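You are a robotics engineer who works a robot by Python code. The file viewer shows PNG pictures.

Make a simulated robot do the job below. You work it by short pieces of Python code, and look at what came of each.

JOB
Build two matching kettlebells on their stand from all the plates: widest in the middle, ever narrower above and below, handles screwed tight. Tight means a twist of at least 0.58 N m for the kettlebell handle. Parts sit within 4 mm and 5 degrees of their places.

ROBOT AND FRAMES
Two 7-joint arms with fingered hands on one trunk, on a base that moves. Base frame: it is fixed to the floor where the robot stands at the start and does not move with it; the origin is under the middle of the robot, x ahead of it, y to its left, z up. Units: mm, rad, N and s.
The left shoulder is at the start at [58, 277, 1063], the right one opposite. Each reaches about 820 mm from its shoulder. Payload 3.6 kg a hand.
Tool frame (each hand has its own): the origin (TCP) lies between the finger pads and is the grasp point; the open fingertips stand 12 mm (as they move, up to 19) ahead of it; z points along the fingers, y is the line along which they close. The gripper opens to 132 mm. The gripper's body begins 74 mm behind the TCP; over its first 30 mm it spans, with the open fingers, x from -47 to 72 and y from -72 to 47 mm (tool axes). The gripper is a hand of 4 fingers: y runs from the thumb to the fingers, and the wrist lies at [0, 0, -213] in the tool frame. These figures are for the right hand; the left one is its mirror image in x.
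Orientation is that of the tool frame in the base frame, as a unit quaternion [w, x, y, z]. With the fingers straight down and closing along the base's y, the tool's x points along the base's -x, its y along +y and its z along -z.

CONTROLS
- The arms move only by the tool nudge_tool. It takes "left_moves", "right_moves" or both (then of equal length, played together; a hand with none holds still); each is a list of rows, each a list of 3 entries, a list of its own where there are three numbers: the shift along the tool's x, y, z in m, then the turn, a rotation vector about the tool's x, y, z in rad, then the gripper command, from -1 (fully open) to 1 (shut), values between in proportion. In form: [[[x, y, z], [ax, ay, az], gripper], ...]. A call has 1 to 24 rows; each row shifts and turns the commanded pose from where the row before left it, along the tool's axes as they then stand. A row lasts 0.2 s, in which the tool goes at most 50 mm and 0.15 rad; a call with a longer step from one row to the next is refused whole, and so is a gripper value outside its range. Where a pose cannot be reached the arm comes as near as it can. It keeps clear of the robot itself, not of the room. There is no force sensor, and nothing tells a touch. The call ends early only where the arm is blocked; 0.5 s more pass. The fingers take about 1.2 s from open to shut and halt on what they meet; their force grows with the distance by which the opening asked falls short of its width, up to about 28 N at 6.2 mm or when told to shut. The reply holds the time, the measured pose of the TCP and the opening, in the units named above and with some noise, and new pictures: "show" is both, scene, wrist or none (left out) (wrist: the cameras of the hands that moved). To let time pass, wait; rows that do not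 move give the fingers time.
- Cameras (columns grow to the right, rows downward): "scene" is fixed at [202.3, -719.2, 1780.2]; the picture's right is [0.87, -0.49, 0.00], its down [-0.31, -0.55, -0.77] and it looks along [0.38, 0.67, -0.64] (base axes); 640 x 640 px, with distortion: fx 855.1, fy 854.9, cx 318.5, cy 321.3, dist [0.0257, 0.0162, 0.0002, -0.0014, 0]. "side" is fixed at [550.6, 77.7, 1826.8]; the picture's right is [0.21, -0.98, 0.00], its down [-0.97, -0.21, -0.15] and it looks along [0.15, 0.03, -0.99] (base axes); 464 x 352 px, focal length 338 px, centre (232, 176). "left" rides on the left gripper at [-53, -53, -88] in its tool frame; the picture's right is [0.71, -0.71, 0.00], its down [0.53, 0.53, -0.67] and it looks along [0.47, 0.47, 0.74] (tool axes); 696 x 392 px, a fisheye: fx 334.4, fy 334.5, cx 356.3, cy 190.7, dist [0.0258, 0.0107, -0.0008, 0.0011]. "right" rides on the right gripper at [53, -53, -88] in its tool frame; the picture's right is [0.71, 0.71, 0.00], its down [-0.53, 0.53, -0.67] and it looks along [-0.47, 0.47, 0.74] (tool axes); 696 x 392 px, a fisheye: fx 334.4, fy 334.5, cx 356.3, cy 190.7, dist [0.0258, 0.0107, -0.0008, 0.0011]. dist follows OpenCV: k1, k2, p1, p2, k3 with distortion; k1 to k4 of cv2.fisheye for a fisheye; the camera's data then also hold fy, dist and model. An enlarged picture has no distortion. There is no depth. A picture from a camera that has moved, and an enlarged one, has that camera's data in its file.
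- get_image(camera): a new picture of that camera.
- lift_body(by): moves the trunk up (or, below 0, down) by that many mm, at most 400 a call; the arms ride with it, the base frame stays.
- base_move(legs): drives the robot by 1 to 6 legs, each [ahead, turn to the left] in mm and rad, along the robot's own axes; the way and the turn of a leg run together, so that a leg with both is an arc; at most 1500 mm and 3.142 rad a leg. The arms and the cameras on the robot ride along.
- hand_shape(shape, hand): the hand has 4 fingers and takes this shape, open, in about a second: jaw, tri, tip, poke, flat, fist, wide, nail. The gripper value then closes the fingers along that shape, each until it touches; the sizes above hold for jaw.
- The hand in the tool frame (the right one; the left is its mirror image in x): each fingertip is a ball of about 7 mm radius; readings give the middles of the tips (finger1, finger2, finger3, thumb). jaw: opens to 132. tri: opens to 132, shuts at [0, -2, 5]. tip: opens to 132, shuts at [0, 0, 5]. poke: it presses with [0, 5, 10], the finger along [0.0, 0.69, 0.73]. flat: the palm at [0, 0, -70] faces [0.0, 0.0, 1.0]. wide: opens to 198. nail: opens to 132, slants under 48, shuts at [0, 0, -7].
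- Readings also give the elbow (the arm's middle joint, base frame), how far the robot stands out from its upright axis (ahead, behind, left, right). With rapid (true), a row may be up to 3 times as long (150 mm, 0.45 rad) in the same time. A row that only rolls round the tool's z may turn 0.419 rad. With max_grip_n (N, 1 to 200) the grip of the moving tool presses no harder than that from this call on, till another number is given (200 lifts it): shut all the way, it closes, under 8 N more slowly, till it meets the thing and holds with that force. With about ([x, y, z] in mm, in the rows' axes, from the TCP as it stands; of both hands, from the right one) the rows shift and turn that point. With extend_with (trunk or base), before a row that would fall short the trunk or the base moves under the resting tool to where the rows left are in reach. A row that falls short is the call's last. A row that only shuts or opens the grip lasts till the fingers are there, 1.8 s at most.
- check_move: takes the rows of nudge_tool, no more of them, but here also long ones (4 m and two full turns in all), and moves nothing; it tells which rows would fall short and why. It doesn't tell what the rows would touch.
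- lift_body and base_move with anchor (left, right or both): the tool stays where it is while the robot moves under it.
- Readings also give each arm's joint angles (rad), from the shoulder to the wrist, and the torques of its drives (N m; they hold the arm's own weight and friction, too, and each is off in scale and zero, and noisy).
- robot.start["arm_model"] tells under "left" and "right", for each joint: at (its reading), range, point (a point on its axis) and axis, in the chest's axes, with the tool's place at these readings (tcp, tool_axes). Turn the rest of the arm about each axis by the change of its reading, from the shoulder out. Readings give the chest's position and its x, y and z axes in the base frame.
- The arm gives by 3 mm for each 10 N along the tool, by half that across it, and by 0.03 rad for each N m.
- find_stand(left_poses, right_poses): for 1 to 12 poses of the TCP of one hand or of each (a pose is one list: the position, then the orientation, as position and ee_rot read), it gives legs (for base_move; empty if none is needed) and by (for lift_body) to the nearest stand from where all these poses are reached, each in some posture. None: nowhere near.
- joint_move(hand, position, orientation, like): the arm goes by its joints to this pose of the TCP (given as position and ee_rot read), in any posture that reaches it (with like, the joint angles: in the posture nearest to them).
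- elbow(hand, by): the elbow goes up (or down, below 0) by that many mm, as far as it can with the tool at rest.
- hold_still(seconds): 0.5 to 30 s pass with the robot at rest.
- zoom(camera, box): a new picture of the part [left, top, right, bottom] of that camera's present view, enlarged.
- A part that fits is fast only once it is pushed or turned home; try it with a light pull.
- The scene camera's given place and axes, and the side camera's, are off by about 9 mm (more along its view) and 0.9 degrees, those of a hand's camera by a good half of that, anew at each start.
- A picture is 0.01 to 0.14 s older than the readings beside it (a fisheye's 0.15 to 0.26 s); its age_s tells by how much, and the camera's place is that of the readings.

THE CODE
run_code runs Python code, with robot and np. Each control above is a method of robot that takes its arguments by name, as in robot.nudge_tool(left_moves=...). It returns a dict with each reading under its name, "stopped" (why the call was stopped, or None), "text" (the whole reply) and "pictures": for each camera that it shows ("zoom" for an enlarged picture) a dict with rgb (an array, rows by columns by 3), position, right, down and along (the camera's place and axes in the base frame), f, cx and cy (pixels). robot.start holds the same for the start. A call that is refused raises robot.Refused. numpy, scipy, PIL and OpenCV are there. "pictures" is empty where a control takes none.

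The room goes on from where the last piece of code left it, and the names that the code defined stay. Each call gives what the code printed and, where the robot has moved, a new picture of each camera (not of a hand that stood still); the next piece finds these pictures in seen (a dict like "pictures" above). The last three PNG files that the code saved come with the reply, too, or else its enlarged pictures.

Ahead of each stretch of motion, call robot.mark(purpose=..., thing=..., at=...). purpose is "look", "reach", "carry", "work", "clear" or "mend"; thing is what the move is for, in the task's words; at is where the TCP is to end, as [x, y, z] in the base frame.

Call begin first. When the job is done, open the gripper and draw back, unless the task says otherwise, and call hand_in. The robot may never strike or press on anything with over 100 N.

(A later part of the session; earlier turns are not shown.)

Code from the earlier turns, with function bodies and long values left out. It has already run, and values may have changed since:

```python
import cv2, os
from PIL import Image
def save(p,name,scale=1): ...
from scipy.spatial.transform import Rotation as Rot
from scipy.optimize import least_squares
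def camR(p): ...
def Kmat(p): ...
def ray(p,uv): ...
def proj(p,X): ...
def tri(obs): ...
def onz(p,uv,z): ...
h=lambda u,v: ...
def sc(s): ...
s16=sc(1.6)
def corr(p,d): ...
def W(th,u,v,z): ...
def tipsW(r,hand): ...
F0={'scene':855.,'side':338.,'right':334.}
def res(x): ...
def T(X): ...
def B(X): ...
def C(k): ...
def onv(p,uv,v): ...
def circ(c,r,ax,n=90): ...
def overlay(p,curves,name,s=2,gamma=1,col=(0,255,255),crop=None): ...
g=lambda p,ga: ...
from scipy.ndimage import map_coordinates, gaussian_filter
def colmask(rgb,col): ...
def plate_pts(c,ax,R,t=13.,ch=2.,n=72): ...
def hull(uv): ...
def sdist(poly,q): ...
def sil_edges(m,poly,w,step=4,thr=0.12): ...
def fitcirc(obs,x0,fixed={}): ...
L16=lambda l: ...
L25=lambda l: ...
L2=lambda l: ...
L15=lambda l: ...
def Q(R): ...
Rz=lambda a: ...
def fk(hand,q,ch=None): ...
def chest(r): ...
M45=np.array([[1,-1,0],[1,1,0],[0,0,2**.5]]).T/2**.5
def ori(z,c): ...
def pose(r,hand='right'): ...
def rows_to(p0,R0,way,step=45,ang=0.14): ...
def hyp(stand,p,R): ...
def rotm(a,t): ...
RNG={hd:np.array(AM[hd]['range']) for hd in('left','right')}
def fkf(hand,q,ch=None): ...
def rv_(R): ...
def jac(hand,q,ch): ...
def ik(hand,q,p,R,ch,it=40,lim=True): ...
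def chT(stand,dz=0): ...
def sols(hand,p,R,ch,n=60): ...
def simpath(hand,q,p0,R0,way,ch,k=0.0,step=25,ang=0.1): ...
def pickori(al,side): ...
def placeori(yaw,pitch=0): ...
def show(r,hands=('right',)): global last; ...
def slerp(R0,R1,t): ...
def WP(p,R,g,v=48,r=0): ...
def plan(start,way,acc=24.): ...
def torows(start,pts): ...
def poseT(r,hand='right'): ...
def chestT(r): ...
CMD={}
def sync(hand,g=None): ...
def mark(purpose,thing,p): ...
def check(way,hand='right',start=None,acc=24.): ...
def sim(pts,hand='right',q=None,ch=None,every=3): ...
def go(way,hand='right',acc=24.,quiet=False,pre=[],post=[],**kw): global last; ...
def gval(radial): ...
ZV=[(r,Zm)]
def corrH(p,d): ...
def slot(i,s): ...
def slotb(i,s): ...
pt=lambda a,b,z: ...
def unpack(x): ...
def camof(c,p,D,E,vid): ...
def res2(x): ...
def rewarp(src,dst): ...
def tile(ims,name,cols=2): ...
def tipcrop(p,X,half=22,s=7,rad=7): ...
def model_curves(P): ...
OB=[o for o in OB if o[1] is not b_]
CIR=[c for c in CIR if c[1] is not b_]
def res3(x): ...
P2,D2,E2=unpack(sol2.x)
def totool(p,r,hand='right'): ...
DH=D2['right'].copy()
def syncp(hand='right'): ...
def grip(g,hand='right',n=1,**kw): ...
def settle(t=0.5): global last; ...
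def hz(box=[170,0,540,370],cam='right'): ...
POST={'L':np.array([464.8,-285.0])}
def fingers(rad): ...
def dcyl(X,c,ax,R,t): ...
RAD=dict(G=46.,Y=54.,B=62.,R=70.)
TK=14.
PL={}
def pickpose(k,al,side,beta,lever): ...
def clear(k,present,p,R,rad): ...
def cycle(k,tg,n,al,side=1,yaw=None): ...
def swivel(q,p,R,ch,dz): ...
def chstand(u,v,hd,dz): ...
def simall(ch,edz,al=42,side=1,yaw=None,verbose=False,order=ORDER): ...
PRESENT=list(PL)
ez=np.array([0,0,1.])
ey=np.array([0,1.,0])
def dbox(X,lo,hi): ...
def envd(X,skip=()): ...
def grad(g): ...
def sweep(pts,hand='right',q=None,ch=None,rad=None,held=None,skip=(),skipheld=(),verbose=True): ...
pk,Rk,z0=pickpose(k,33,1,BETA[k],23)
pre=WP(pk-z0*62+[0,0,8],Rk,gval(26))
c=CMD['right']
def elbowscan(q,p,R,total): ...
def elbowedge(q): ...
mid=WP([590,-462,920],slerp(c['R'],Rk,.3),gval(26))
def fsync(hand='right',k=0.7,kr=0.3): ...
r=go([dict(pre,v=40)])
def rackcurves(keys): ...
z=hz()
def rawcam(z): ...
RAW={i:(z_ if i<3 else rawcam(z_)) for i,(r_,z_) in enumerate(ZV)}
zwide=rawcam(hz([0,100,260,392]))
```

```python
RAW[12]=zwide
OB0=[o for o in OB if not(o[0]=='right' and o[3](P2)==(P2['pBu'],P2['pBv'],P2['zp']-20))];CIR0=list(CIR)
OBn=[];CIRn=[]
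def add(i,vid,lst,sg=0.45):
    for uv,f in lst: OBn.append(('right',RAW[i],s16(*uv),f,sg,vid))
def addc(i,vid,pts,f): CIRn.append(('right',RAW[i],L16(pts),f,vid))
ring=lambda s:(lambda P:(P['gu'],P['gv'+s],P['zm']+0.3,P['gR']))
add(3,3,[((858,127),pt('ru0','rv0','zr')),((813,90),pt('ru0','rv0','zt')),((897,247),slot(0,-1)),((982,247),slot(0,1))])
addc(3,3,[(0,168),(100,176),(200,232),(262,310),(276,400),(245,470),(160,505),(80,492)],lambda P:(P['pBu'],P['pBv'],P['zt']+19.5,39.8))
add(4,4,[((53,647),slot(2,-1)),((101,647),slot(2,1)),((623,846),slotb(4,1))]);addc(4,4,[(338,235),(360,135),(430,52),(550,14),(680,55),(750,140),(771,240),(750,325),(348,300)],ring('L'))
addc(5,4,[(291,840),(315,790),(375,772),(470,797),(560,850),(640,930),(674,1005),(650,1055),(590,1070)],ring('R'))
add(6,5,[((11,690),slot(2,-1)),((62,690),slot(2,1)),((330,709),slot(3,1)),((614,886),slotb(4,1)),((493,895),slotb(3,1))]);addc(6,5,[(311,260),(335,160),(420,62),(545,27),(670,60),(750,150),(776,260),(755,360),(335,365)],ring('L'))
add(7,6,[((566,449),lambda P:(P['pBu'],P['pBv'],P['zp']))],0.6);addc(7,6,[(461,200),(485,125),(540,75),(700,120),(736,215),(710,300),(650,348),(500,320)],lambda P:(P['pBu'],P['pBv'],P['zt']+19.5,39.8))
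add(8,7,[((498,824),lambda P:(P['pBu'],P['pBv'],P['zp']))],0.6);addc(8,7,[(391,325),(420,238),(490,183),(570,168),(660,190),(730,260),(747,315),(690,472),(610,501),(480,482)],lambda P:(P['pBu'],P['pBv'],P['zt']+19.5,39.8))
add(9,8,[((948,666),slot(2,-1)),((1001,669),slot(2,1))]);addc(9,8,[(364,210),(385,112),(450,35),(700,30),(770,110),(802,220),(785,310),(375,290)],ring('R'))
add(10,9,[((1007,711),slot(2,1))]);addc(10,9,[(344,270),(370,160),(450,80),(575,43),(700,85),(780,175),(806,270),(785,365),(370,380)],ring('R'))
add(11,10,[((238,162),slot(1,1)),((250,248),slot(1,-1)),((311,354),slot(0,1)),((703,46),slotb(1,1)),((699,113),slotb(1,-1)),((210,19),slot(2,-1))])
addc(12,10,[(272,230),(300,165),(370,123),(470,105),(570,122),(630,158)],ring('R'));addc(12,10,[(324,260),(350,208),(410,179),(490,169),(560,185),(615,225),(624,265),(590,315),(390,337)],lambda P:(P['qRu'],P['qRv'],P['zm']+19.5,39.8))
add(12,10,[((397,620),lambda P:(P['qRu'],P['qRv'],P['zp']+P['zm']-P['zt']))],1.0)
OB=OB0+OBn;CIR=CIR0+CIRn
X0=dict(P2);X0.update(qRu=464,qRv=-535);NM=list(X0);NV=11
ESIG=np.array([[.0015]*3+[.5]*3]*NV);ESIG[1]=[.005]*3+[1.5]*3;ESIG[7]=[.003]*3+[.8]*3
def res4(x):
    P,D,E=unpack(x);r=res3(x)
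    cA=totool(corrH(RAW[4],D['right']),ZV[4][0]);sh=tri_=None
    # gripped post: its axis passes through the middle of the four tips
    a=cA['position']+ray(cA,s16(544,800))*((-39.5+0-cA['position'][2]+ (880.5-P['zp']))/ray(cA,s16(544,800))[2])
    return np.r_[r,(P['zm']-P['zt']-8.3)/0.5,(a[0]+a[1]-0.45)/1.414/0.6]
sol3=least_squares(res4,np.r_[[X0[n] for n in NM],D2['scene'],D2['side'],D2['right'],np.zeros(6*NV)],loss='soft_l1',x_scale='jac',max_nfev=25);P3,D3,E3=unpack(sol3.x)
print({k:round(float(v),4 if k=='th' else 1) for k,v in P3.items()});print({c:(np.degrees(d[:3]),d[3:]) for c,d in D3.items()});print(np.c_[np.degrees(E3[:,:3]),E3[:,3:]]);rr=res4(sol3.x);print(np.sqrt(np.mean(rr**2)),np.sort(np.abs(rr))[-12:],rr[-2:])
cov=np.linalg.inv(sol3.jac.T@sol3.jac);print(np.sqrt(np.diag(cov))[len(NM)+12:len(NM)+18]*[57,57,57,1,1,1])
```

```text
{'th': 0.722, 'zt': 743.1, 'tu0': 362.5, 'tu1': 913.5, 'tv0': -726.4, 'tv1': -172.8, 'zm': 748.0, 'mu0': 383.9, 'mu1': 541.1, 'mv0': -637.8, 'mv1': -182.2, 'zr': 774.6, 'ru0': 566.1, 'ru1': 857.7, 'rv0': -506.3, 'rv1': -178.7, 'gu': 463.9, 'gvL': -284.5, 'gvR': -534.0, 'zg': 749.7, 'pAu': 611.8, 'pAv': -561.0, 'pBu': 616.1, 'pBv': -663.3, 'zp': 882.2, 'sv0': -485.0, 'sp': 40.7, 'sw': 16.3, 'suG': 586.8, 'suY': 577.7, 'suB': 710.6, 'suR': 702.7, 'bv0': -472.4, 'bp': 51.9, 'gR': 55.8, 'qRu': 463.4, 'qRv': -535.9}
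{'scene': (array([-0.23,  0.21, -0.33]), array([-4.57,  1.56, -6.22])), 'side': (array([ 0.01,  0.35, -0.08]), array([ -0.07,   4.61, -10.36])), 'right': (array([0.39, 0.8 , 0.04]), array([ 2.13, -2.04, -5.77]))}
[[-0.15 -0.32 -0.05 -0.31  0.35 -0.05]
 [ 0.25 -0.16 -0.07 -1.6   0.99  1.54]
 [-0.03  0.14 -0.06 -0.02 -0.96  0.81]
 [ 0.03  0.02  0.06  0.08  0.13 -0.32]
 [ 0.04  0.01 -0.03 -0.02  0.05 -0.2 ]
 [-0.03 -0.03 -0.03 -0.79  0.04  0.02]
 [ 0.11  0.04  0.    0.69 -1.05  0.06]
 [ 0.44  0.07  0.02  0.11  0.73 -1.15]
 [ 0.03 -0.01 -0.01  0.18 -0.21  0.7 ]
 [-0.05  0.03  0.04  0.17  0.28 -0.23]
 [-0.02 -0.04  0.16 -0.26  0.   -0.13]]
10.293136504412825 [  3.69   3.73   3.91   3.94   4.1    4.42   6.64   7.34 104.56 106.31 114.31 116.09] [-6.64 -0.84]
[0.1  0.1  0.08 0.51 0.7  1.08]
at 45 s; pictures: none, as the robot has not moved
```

```python
keep=[]
for o in OB:
    c_,p,uv,f,sg,vid=o;e=(proj(camof(c_,p,D3,E3,vid),W(P3['th'],*f(P3)))-uv)*F0[c_]/p['f']/sg
    if np.abs(e).max()>5: print('drop',c_,vid,np.array(uv)*1.6,e)
    else: keep.append(o)
OB=keep
sol3=least_squares(res4,sol3.x,loss='cauchy',f_scale=2,x_scale='jac',max_nfev=25);P3,D3,E3=unpack(sol3.x)
print({k:round(float(v),4 if k=='th' else 1) for k,v in P3.items()});print({c:(np.degrees(d[:3]),d[3:]) for c,d in D3.items()});print(np.c_[np.degrees(E3[:,:3]),E3[:,3:]]);rr=res4(sol3.x);print(np.sqrt(np.mean(rr**2)),np.sort(np.abs(rr))[-12:],rr[-2:])
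for n,(u,v) in dict(ringL=('gu','gvL'),ringR=('gu','gvR'),postR=('qRu','qRv'),slot0=('suG','sv0')).items(): print(n,T(W(P3['th'],P3[u],P3[v],0)))
```

```text
drop right 1 [327.7 242.7] [-7.34 -2.53]
drop right 4 [ 52.7 646.7] [104.56   0.09]
drop right 4 [100.7 646.7] [106.31   0.01]
drop right 5 [ 10.7 689.7] [114.31   0.45]
drop right 5 [ 61.7 689.7] [116.09   0.32]
{'th': 0.7208, 'zt': 742.0, 'tu0': 363.2, 'tu1': 914.5, 'tv0': -725.7, 'tv1': -171.5, 'zm': 747.6, 'mu0': 384.5, 'mu1': 541.6, 'mv0': -637.1, 'mv1': -181.1, 'zr': 773.2, 'ru0': 567.3, 'ru1': 858.9, 'rv0': -505.3, 'rv1': -177.2, 'gu': 464.1, 'gvL': -284.2, 'gvR': -533.4, 'zg': 749.2, 'pAu': 613.0, 'pAv': -560.2, 'pBu': 617.2, 'pBv': -662.8, 'zp': 881.1, 'sv0': -484.0, 'sp': 40.8, 'sw': 16.3, 'suG': 588.0, 'suY': 579.0, 'suB': 712.1, 'suR': 704.5, 'bv0': -471.4, 'bp': 51.9, 'gR': 55.8, 'qRu': 464.3, 'qRv': -534.9}
{'scene': (array([-0.21,  0.27, -0.36]), array([-4.51,  1.1 , -5.97])), 'side': (array([ 0.05,  0.38, -0.11]), array([  0.34,   4.17, -10.06])), 'right': (array([0.32, 0.7 , 0.12]), array([ 2.33, -2.84, -5.44]))}
[[-0.11 -0.18 -0.07 -0.26  0.49  0.05]
 [ 0.27 -0.15 -0.14 -1.09  1.39  2.27]
 [-0.03  0.14 -0.05  0.06 -0.73  1.09]
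 [ 0.01  0.02  0.06  0.07  0.33 -0.03]
 [ 0.02 -0.02 -0.01 -0.36  0.06 -0.24]
 [-0.02 -0.04 -0.05 -1.   -0.05 -0.21]
 [ 0.08  0.04  0.01  0.54 -0.89  0.09]
 [ 0.29  0.07  0.03  0.    0.54 -1.03]
 [ 0.05  0.   -0.01  0.3  -0.29  0.44]
 [-0.03  0.04  0.04  0.25  0.17 -0.4 ]
 [-0.03 -0.03  0.13 -0.13  0.01 -0.16]]
1.1345541298574773 [3.43 3.44 3.53 3.59 3.78 3.8  3.93 4.05 4.13 4.28 4.78 5.32] [-5.32 -0.83]
ringL [ 463.94 -284.47    0.  ]
ringR [ 463.82 -533.64    0.  ]
postR [ 464.06 -535.12    0.  ]
slot0 [ 587.76 -484.29    0.  ]
at 45 s; pictures: none, as the robot has not moved
```

```python
DH=D3['right'].copy();DSC=D3['scene'].copy();DSD=D3['side'].copy();POST['R']=np.array([464.1,-535.1]);POST['L']=np.array([464.3,-284.6])
def camT(p):
    q=dict(p);q['position']=T(p['position'])
    for k_ in('right','down','along'): q[k_]=T(p[k_])
    return q
def fingermask(zt,r,rad,which=(0,1,2,3),grow=2.5):
    p,R=poseT(r);X,rs=fingers(rad);m=np.zeros(zt['rgb'].shape[:2],np.uint8)
    for f in which:
        for x,rr in zip(X[21*f:21*f+21],rs[21*f:21*f+21]):
            w=p+R@x;d=(w-zt['position'])@zt['along']
            if d>8: cv2.circle(m,tuple(int(v) for v in proj(zt,w)),int((rr+grow)*zt['f']/d),1,-1)
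    m[int(0.9*m.shape[0]):]=1
    return m
def fitplate(zt,col,c0,n0,mask=None,sig=(4,4,4,.08,.08),ws=(14,8,4,3),Rr=None,cm=None):
    m=gaussian_filter((cm or colmask)(zt['rgb'],col),0.8);n0=np.array(n0,float);a=np.cross(n0,[.31,.5,.8]);a/=np.linalg.norm(a);b=np.cross(n0,a);x=np.zeros(5);Rr=Rr or RAD[col]
    nrm=lambda x:(n0+a*x[3]+b*x[4])/np.linalg.norm(n0+a*x[3]+b*x[4])
    poly=lambda x:hull(proj(zt,plate_pts(c0+x[:3],nrm(x),Rr,TK,2.5)))
    for w in ws:
        E=sil_edges(m,poly(x),w,3,0.1);hh,ww=m.shape
        E=E[(E[:,0]>2)&(E[:,1]>2)&(E[:,0]<ww-3)&(E[:,1]<hh-3)]
        if mask is not None: E=E[mask[E[:,1].astype(int),E[:,0].astype(int)]==0]
        rs=lambda x:np.r_[sdist(poly(x),E)/1.5,x/np.array(sig)]
        s=least_squares(rs,x,loss='cauchy',f_scale=1.0 if w<6 else 3,x_scale=[1,1,1,.02,.02]);x=s.x
    sd=np.sqrt(np.diag(np.linalg.inv(s.jac.T@s.jac)))
    return c0+x[:3],nrm(x),E,(len(E),round(float(np.median(np.abs(s.fun[:-5]))*1.5),2),sd[:3].round(1),np.degrees(sd[3:]).round(1))
def drawfit(zt,fits,name,extra=[],s=1.6,gamma=0.7,crop=None):
    cur=list(extra)
    for col,c_,n_,E in fits:
        cur+=[circ(c_+sg*4.5*n_,RAD[col],n_,72) for sg in(-1,1)]+[circ(c_+7*n_,13.5,n_,30)]
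    overlay(zt,cur,name,s,gamma);im=np.array(Image.open(name))
    for f in fits:
        for e in f[3]: cv2.circle(im,(int((e[0]+.5)*s),int((e[1]+.5)*s)),1,(255,0,255),-1)
    if crop: im=im[crop[1]:crop[3],crop[0]:crop[2]]
    Image.fromarray(im).save(name)
zt=camT(hz());mk=fingermask(zt,last,26);fits=[]
for j in('F0','F1'):
    c_,n_,E,info=fitplate(zt,PL[j]['col'],PL[j]['c'],ey,mk,sig=(2,1.5,1,.03,.03),ws=(8,4,3));print(j,c_-PL[j]['c'],n_,info);fits.append((PL[j]['col'],c_,n_,E))
drawfit(zt,fits,'a.png',crop=(150,50,950,650))
print(pk,CMD['right']['p'],poseT(last)[0])
```

```text
F0 [ 0.54 -0.15 -2.35] [ 0.01  1.   -0.02] (48, 0.1, array([0.6, 0.3, 0.9]), array([0.5, 0.6]))
F1 [ 0.02 -0.73 -0.91] [-0.    1.   -0.01] (208, 0.51, array([0.2, 0.1, 0.3]), array([0.1, 0.1]))
[ 618.8  -485.45  818.91] [ 585.03 -485.45  878.9 ] [ 585.23 -487.04  876.8 ]
at 45 s; pictures: a.png
```

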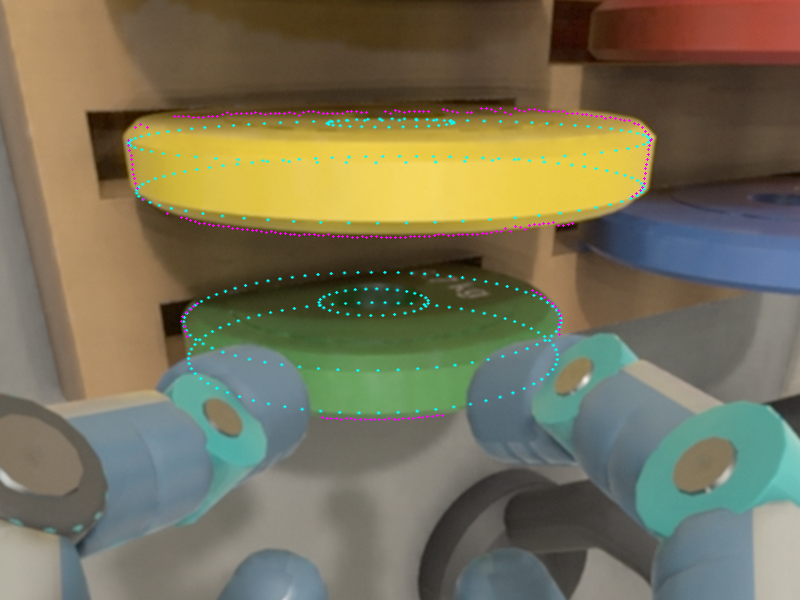

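```python
fsync(k=.7);k='F0';tgt=pk+[0,-0.8,-0.5]
way=[WP(tgt-z0*40,Rk,gval(26),v=25,r=10),WP(tgt,Rk,gval(26),v=16)];sweep(check(way))
r=go(way)
if r['stopped'] is None and abs(poseT(r)[0][1]-tgt[1])<2.5:
    r=grip(1.0);zt=camT(hz());drawfit(zt,[('G',PL[k]['c'],ey,[]),('Y',PL['F1']['c'],ey,[])],'a.png')
    zs=camT(corr(robot.zoom(camera='side',box=[225,115,305,185])['pictures']['zoom'],DSD));save(zs,'b.png',2)
```

```text
5 rows: every row is in reach
  sweep bad 0 elbow edge v -576 end elbow [ 219. -500.  956.] jmargin 0.63 6 hand-F1:3@4 hand-F0:3@3 hand-rack:20@4 hand-F2:43@4 hand-postR:46@4 arm-postR:48@4
t=45.9 stopped=None base=[126.2, -28.4, 0.966]
 right T=[ 617.98 -484.02  817.7 ] z=[ 0.53  0.19 -0.82] grip=37.7 q=[-0.007, 0.408, 0.36, 1.681, 0.63, -1.239, 0.667] elbow=[ 219. -498.  956.]
   tips=[[26.0, -0.2, 5.5], [-0.1, 24.8, 4.6], [-25.2, 0.7, 5.0], [-0.2, -25.9, 4.6]] tau=[5.41, 6.26, 2.43, 4.27, 0.14, 0.36, -0.04]
 extra: {"right joints allow a turn about the tool's z of": [4.014, -6.283]}
   rows 5 err [-0.82  2.23 -0.71] [ 0.16  0.07 -0.05]
t=47.0 stopped=None base=[126.2, -28.4, 0.966]
 right T=[ 618.73 -485.74  818.5 ] z=[ 0.54  0.18 -0.82] grip=21.8 q=[-0.007, 0.408, 0.36, 1.681, 0.623, -1.239, 0.668] elbow=[ 217. -502.  958.]
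   tips=[[15.3, 0.4, 4.3], [-0.7, 18.2, 4.5], [-18.5, -0.1, 5.5], [-0.2, -14.8, 3.8]] tau=[6.29, 5.67, 1.62, 5.67, 1.45, 0.32, 0.06]
 extra: {"right joints allow a turn about the tool's z of": [4.014, -6.283]}
   rows 1 err [-0.07  0.51  0.09] [-0.28  0.04 -0.18]
at 47 s; pictures: scene, right, side, a.png, b.png
```

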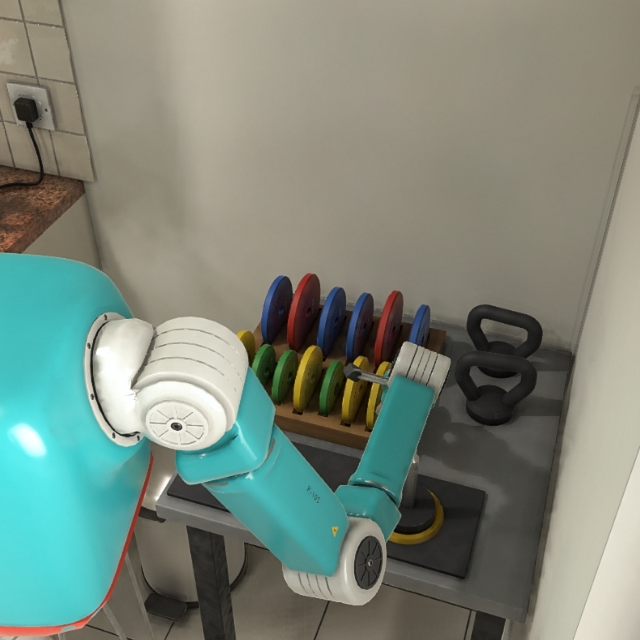

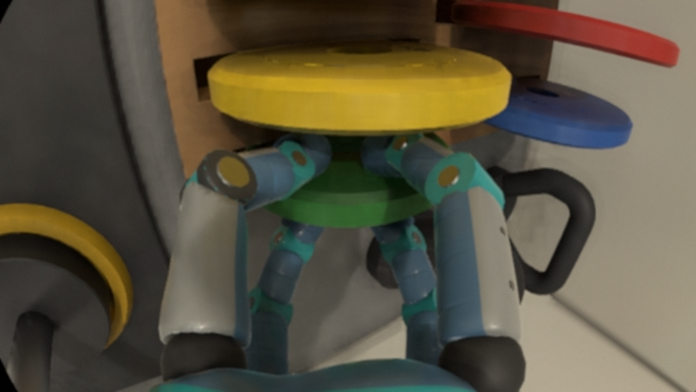

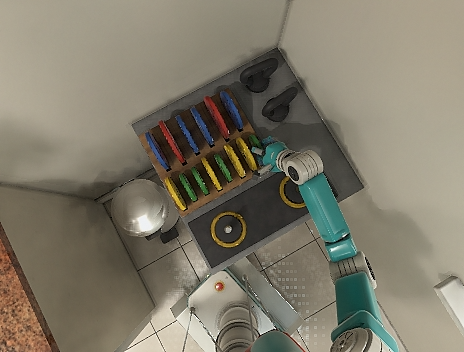

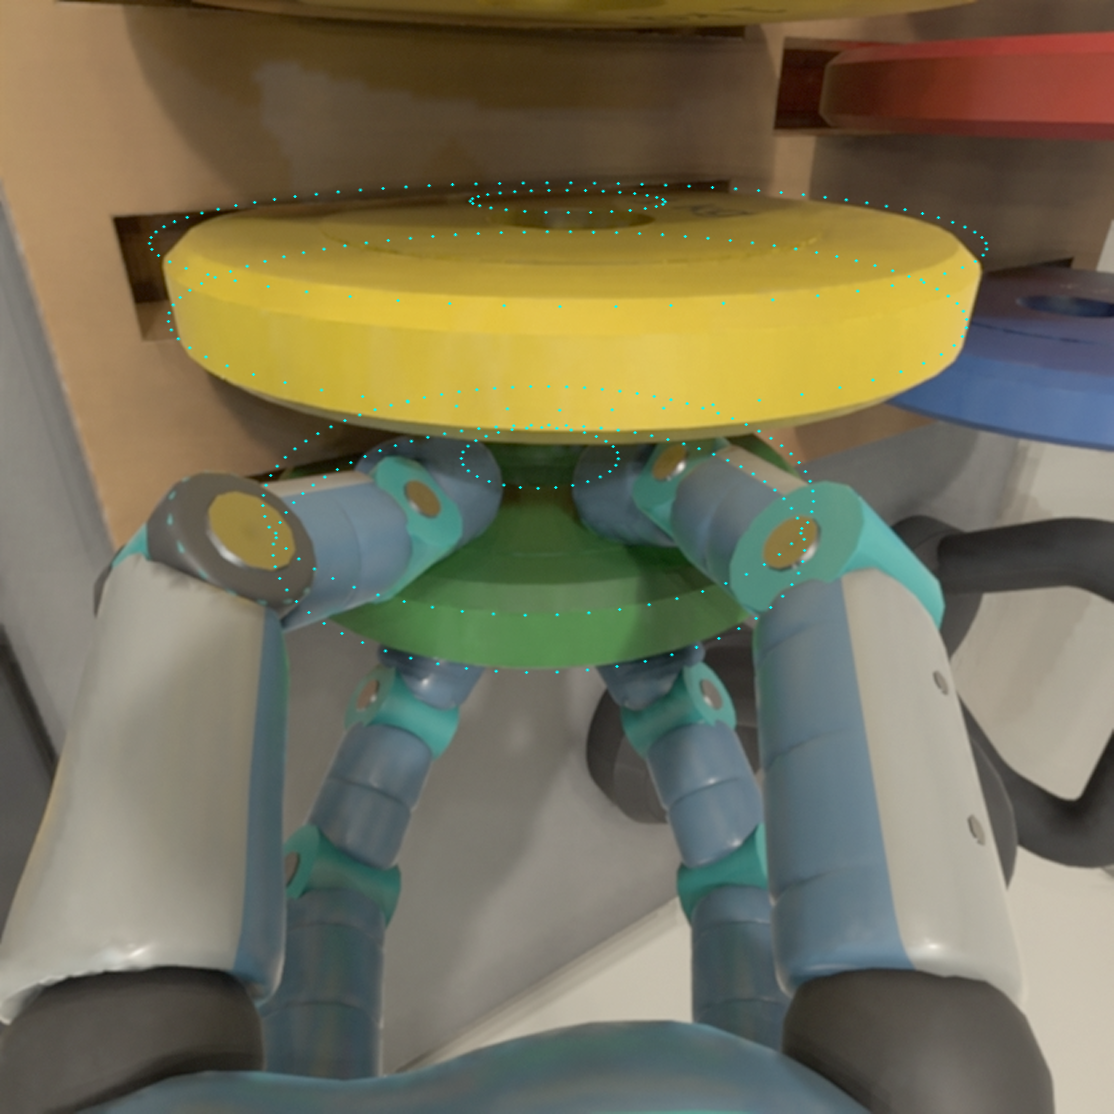

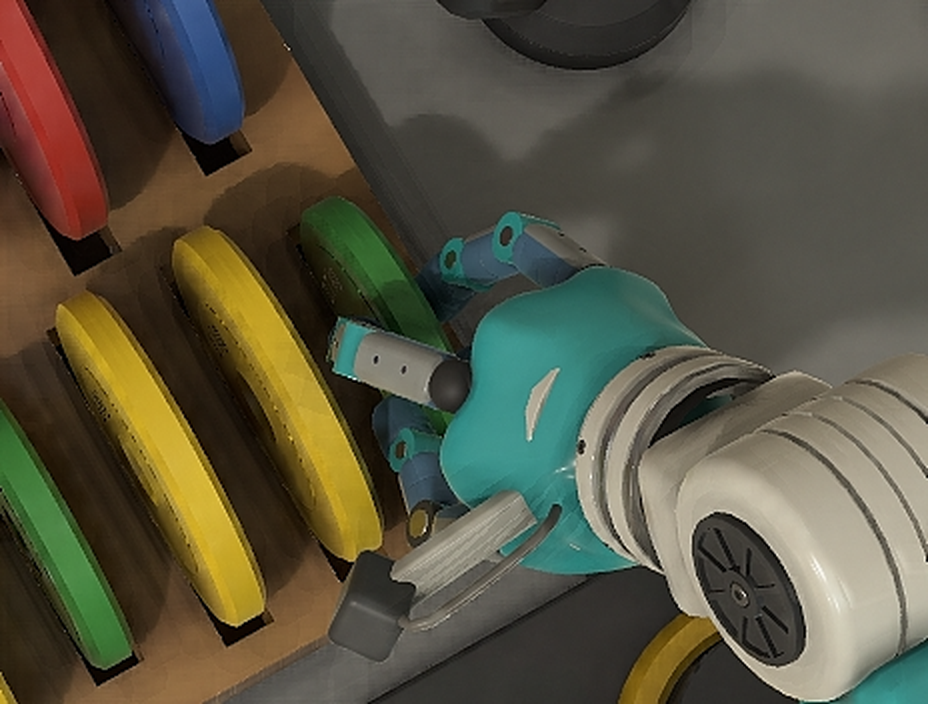

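```python
def align(a,b):
    v=np.cross(a,b);s=np.linalg.norm(v);return np.eye(3) if s<1e-9 else Rot.from_rotvec(v/s*np.arctan2(s,a@b)).as_matrix()
def levelpose(ct,nt,yaw,target,extra=0):
    R=placeori(yaw);R=align(R@nt,ez)@R
    if extra: y=np.radians(yaw);R=Rot.from_rotvec(np.radians(extra)*np.array([np.sin(y),-np.cos(y),0])).as_matrix()@R
    return np.array(target,float)-R@ct,R
def inhand(c_,n_,r=None):
    p,R=poseT(r or last);return R.T@(c_-p),R.T@n_
ct,nt=inhand(PL['F0']['c']+[0,0,-1],ey);print(M45.T@ct,M45.T@nt)
PRESENT.remove('F0');c=CMD['right']
pl,Rl=levelpose(ct,nt,0,np.r_[POST['R'],917],3)
way=[WP(c['p']+[0,-1,45],c['R'],1,v=22,r=15),WP(c['p']+[-25,-10,112],slerp(c['R'],Rl,.08),1,v=40,r=45),WP(pl,Rl,1,v=44)]
pts=check(way);_,bad,ev,b=sweep(pts,rad=19,held=(ct,nt,46));sim(pts)
```

```text
[-4.04 -0.24 28.18] [0.98 0.   0.19]
18 rows: every row is in reach
  sweep bad 0 elbow edge v -583 end elbow [  77. -303.  946.] jmargin 0.03 2 plate-rack:-9@0 hand-postR:-4@10 hand-F1:8@0 plate-table:22@0 plate-postR:26@13 plate-F1:29@0
   0 True [ 619. -487.  834.] [ 0.    0.42  0.37  1.71  0.63 -1.28  0.69] elbow [ 221. -504.  958.] d 438
   3 True [ 595. -496.  920.] [-0.05  0.44  0.52  1.96  0.78 -1.44  0.81] elbow [ 205. -518.  961.] d 383
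   6 True [ 558. -505.  927.] [-0.19  0.25  0.71  2.03  1.   -1.27  0.78] elbow [ 144. -478.  942.] d 366
   9 True [ 522. -514.  923.] [-0.28  0.04  0.84  2.01  1.29 -1.11  0.66] elbow [ 100. -425.  935.] d 371
   12 True [ 486. -523.  919.] [-0.31 -0.15  0.95  1.94  1.62 -1.05  0.52] elbow [  79. -370.  936.] d 387
   15 True [ 451. -532.  916.] [-0.29 -0.31  1.05  1.86  1.93 -1.05  0.44] elbow [  75. -321.  942.] d 406
   17 True [ 436. -535.  914.] [-0.28 -0.37  1.09  1.83  2.05 -1.06  0.42] elbow [  77. -303.  946.] d 413
at 47 s; pictures: scene, side
```

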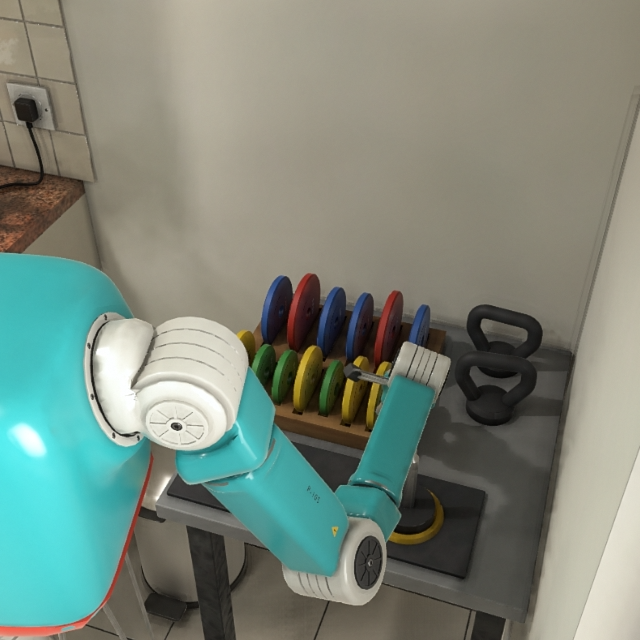

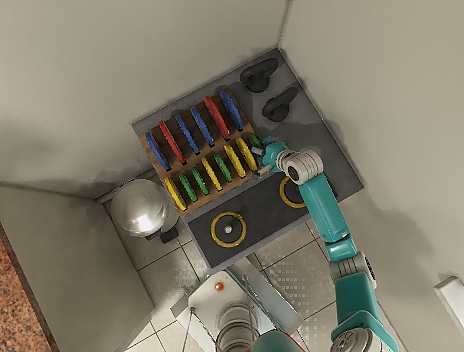

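```python
def carryway(c,pl,Rl,up=112,hi=38):
    return [WP(c['p']+[0,0,45],c['R'],1,v=22,r=15),WP(c['p']+[-15,0,up+10],slerp(c['R'],Rl,.08),1,v=42,r=45),WP(pl+[12,0,hi],slerp(c['R'],Rl,.92),1,v=46,r=30),WP(pl,Rl,1,v=22)]
way=carryway(c,pl,Rl);pts=check(way);_,bad,ev,b=sweep(pts,rad=19,held=(ct,nt,46),skipheld=('rack',))
if not bad and all(v[0]>(3 if k_[1][0] in 'FB' else 8) for k_,v in b):
    mark('carry','green plate',np.r_[pl[:2],800]);r=go(way);show(settle())
    zt=camT(hz());p,R=poseT(last);mk=fingermask(zt,last,18,(0,3))
    c_,n_,E,info=fitplate(zt,'G',p+R@ct,R@nt,mk,sig=(4,4,4,.15,.08),ws=(30,16,8,4,3));print(c_,n_,info)
    postcur=lambda t:[circ(np.r_[POST[t],zz],rad,ez,36) for zz,rad in((870,10),(889,6))]
    drawfit(zt,[('G',c_,n_,E)],'a.png',postcur('R'))
    zs=camT(corr(robot.zoom(camera='side',box=[265,160,345,220])['pictures']['zoom'],DSD));drawfit(zs,[('G',c_,n_,[])],'b.png',postcur('R'),2)
```

```text
18 rows: every row is in reach
  sweep bad 0 elbow edge v -580 end elbow [  81. -300.  945.] jmargin 0.02 2 hand-F1:7@0 hand-postR:15@17 plate-table:22@0 plate-F1:23@3 plate-B0:33@0 hand-rack:39@0
t=52.1 stopped=None base=[126.2, -28.4, 0.966]
 right T=[ 433.64 -535.25  914.5 ] z=[0.97 0.   0.23] grip=20.2 q=[-0.74, 0.775, -0.258, 1.817, 1.051, 1.011, 1.958] elbow=[  35. -608. 1068.]
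   tips=[[11.3, -0.6, 2.1], [-0.3, 13.4, 3.8], [-12.0, 0.3, 3.0], [0.4, -10.0, 1.7]] tau=[-1.33, 7.47, 4.54, 4.71, -0.75, 1.93, -0.01]
 extra: {"right joints allow a turn about the tool's z of": [1.047, -5.411]}
   rows 18 err [-2.12  0.09  0.23] [0.01 0.1  0.16]
t=52.7 stopped=None base=[126.2, -28.4, 0.966]
 right T=[ 434.24 -535.78  913.1 ] z=[0.97 0.   0.23] grip=20.2 q=[-0.738, 0.777, -0.258, 1.815, 1.051, 1.011, 1.958] elbow=[  35. -608. 1068.]
   tips=[[11.3, -0.6, 2.1], [-0.3, 13.4, 3.8], [-12.0, 0.3, 3.0], [0.4, -10.0, 1.7]] tau=[-2.32, 7.64, 5.25, 5.78, -0.75, 1.96, 0.0]
[ 463.75 -535.13  920.65] [-0.18 -0.01  0.98] (194, 0.5, array([0.3, 0.2, 0.1]), array([0.2, 0.2]))
at 53 s; pictures: scene, right, side, a.png, b.png
```

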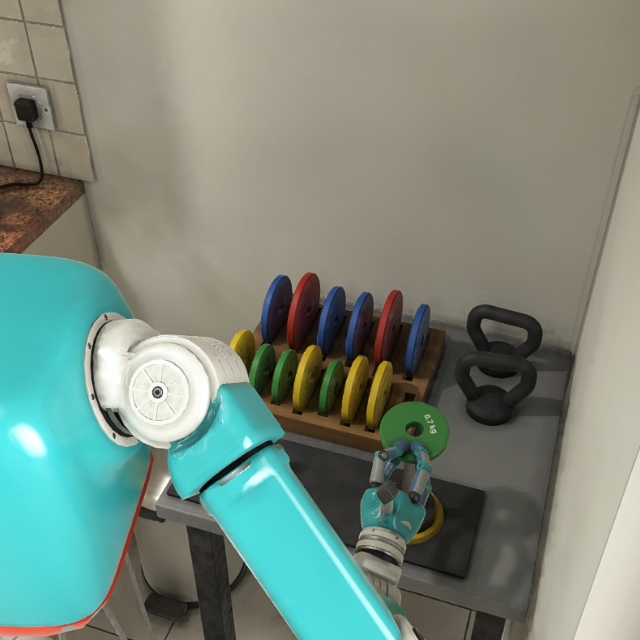

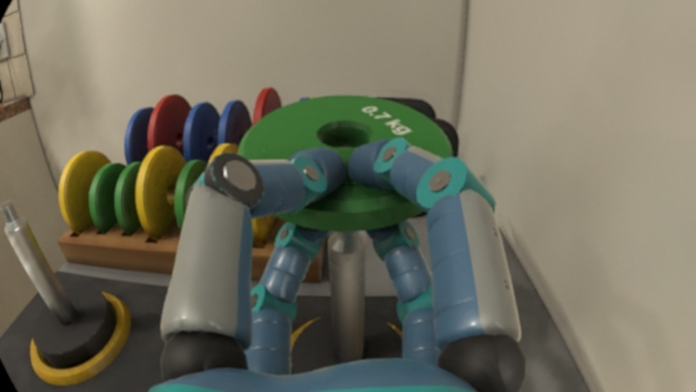

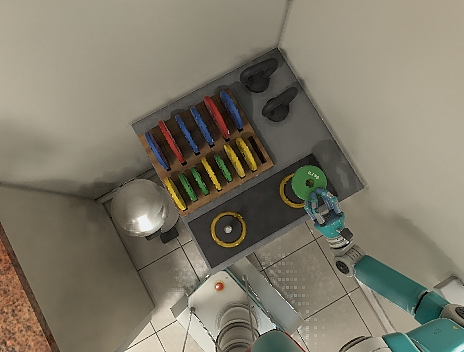

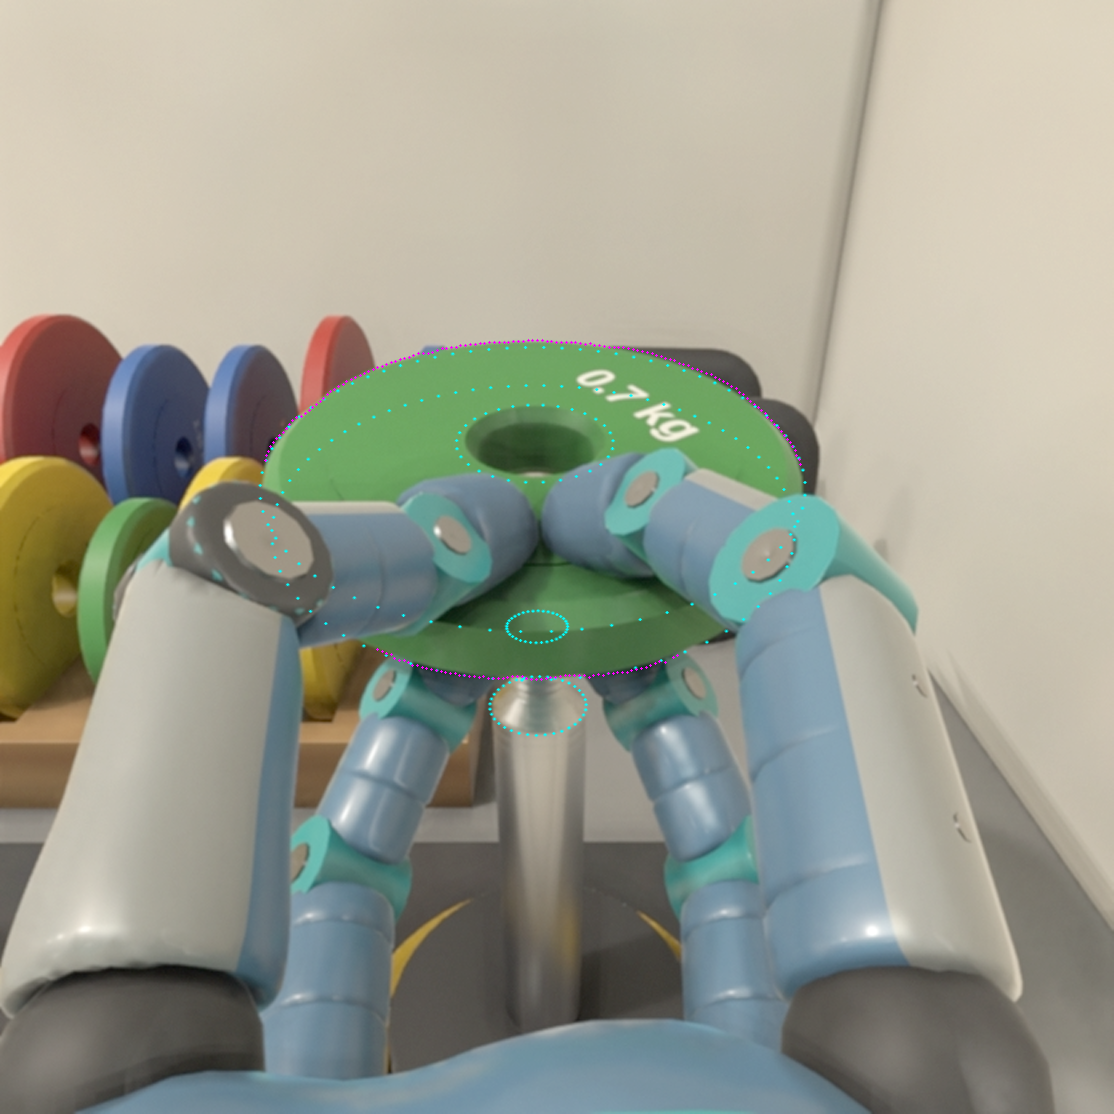

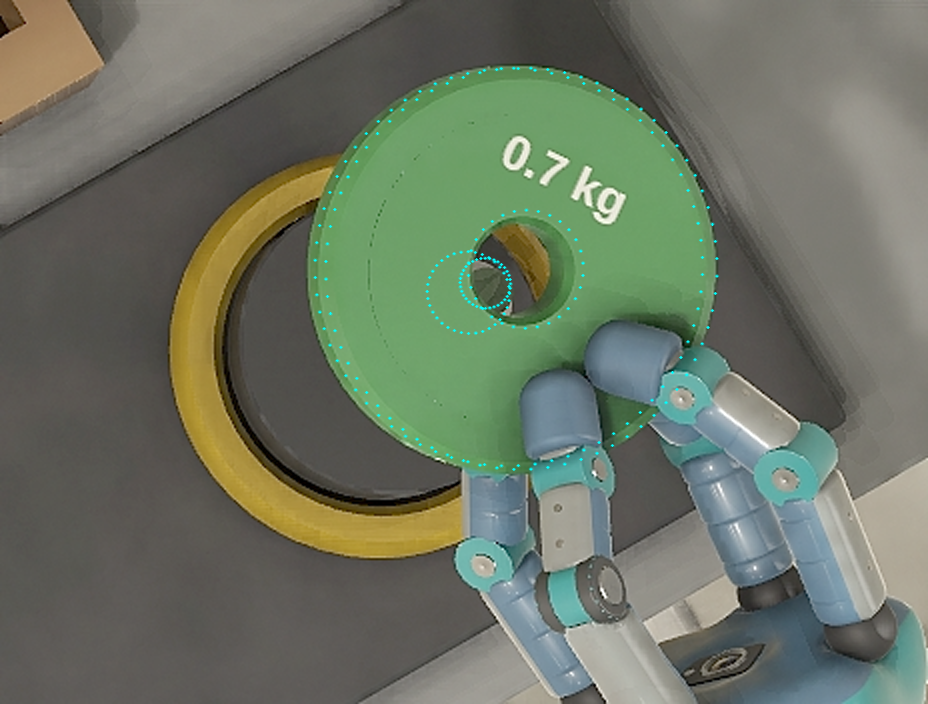

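```python
ct,nt=inhand(c_,n_);print('in hand',M45.T@ct,np.degrees(np.arcsin(M45.T@nt)))
def lowest(ct,nt,yaw,tg,rad,margin):
    for zc in np.arange(900,775,-1.):
        p,R=levelpose(ct,nt,yaw,np.r_[POST[tg],zc]);X,rs=fingers(rad);o=envd(p+X@R.T)
        m={k:(v-rs).min() for k,v in o.items() if k in('table','mat','stackL','stackR')}
        if min(m.values())<margin: return zc+1,m
print(lowest(ct,nt,0,'R',15,4),lowest(ct,nt,0,'R',26,1))
# which joint weighting explains the elbow's choice on the last move?
qa=np.array([-0.007,0.408,0.36,1.681,0.623,-1.239,0.668]);qb=np.array(last['right_joint angles']);ch=chestT(last)
def ikw(q,p,R,ch,w,k=0,qr=None,hand='right'):
    lo,hi=RNG[hand].T;Wi=np.diag(1/np.array(w,float))
    for it in range(30):
        tcp,Rt,pts_,J=jac(hand,q,ch);e=np.r_[(p-tcp)/300,rv_(R@Rt.T)];Jp=Wi@J.T@np.linalg.inv(J@Wi@J.T+1e-4*np.eye(6));dq=Jp@e
        if it==0 and k: dq+=k*(np.eye(7)-Jp@J)@(qr-q)
        elif np.abs(e).max()<3e-4: break
        q=np.clip(q+dq,lo,hi)
    return q,pts_
mid_=RNG['right'].mean(1)
for w in ([1]*7,[4,4,4,4,1,1,1],[10,10,10,10,1,1,1]):
    for k_,qr in((0,None),(.1,mid_),(.3,mid_)):
        q=qa.copy();mv=0
        for p,R,g in pts: q,P_=ikw(q,p,R,ch,w,k_,qr);mv=min(mv,P_[3][1])
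        print(w,k_,q,P_[3].round(),round(mv))
print(qb)
```

```text
in hand [ 0.54 -0.6  30.46] [87.2   0.37  2.78]
(np.float64(805.0), {'table': np.float64(20.453813220829147), 'mat': np.float64(12.653813220829193), 'stackL': np.float64(170.56887807762152), 'stackR': np.float64(3.3369341514812287)}) (np.float64(807.0), {'table': np.float64(17.881526045790224), 'mat': np.float64(10.08152604579027), 'stackL': np.float64(166.32226238335772), 'stackR': np.float64(0.3243036673258697)})
[1, 1, 1, 1, 1, 1, 1] 0 [-0.26 -0.38  1.12  1.83  2.03 -1.08  0.44] [  81. -300.  945.] -516
[1, 1, 1, 1, 1, 1, 1] 0.1 [-0.4  -0.31  0.91  1.82  2.18 -0.95  0.34] [  49. -326.  950.] -531
[1, 1, 1, 1, 1, 1, 1] 0.3 [-0.39 -0.32  0.93  1.82  2.16 -0.96  0.35] [  52. -322.  949.] -556
[4, 4, 4, 4, 1, 1, 1] 0 [-0.51 -0.21  0.73  1.82  2.36 -0.83  0.22] [  23. -355.  957.] -525
[4, 4, 4, 4, 1, 1, 1] 0.1 [-0.6  -0.11  0.58  1.81  2.56 -0.75  0.07] [   3. -385.  966.] -558
[4, 4, 4, 4, 1, 1, 1] 0.3 [-0.58 -0.13  0.61  1.82  2.51 -0.76  0.1 ] [   7. -379.  964.] -602
[10, 10, 10, 10, 1, 1, 1] 0 [-0.6  -0.11  0.58  1.81  2.57 -0.74  0.06] [   3. -386.  966.] -531
[10, 10, 10, 10, 1, 1, 1] 0.1 [-0.67  0.03  0.42  1.81  2.86 -0.67 -0.17] [ -13. -426.  980.] -571
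[10, 10, 10, 10, 1, 1, 1] 0.3 [-0.67  0.03  0.42  1.81  2.86 -0.67 -0.17] [ -13. -426.  980.] -617
[-0.74  0.78 -0.26  1.81  1.05  1.01  1.96]
at 53 s; pictures: none, as the robot has not moved
```

```python
fsync(k=.8);tg='R';aim=POST[tg]+[-0.3,-0.5]
p1,R1=levelpose(ct,nt,0,np.r_[aim,903]);p2,_=levelpose(ct,nt,0,np.r_[aim,856])
way=[WP(p1,R1,1,v=25),WP(p2,R1,1,v=13)];pts=check(way);sweep(pts,rad=15);sim(pts,every=2)
mark('carry','green plate',np.r_[p2[:2],805]);r=go(way);show(settle())
zt=camT(hz());p,R=poseT(last);mk=fingermask(zt,last,15,(0,3))
c_,n_,E,info=fitplate(zt,'G',p+R@ct,R@nt,mk,sig=(4,4,4,.15,.08),ws=(16,8,4,3));print(c_,n_,info);print('in hand',M45.T@inhand(c_,n_)[0],np.degrees(np.arcsin(M45.T@inhand(c_,n_)[1])))
drawfit(zt,[('G',c_,n_,E)],'a.png',postcur('R'))
zs=camT(corr(robot.zoom(camera='scene',box=[350,425,470,555])['pictures']['zoom'],DSC));drawfit(zs,[('G',c_,n_,[])],'b.png',postcur('R'),1.6)
```

```text
7 rows: every row is in reach
  sweep bad 0 elbow edge v -685 end elbow [  39. -606. 1058.] jmargin 0.35 1 hand-postR:9@4 hand-stackR:52@6 hand-mat:65@6 hand-table:71@6 arm-wall:82@2 arm-table:124@6
   0 True [ 434. -536.  910.] [-0.75  0.78 -0.25  1.83  1.08  0.96  1.94] elbow [  31. -612. 1071.] d 412
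   2 True [ 433. -536.  901.] [-0.8   0.8  -0.22  1.91  1.19  0.82  1.85] elbow [  22. -616. 1085.] d 394
   4 True [ 433. -536.  877.] [-0.75  0.78 -0.26  1.82  1.15  0.85  1.89] elbow [  30. -611. 1071.] d 415
   6 True [ 433. -536.  854.] [-0.7   0.76 -0.31  1.73  1.11  0.89  1.94] elbow [  39. -606. 1058.] d 435
t=54.4 stopped=None base=[126.2, -28.4, 0.966]
 right T=[ 434.09 -533.38  853.4 ] z=[ 1.   -0.    0.05] grip=20.2 q=[-0.702, 0.747, -0.304, 1.731, 1.107, 0.888, 1.932] elbow=[  38. -604. 1054.]
   tips=[[11.3, -0.6, 2.1], [-0.3, 13.4, 3.8], [-12.0, 0.3, 3.0], [0.4, -10.0, 1.7]] tau=[-0.21, 6.39, 4.49, 5.78, -0.88, 1.59, -0.04]
 extra: {"right joints allow a turn about the tool's z of": [1.047, -6.109]}
   rows 7 err [ 0.68  2.82 -0.59] [ 0.13 -0.21 -0.23]
t=54.9 stopped=None base=[126.2, -28.4, 0.966]
 right T=[ 434.09 -533.38  853.3 ] z=[ 1.   -0.01  0.05] grip=20.2 q=[-0.702, 0.747, -0.304, 1.731, 1.108, 0.887, 1.93] elbow=[  38. -604. 1054.]
   tips=[[11.3, -0.6, 2.1], [-0.3, 13.4, 3.8], [-12.0, 0.3, 3.0], [0.4, -10.0, 1.7]] tau=[-0.39, 6.92, 4.64, 5.7, -1.01, 1.69, -0.01]
[ 465.13 -534.77  853.4 ] [-0.01  0.    1.  ] (174, 0.5, array([0.3, 0.1, 0.2]), array([0.2, 0.2]))
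in hand [-1.45  1.18 31.02] [87.91  0.09  2.09]
at 55 s; pictures: scene, right, side, a.png, b.png
```

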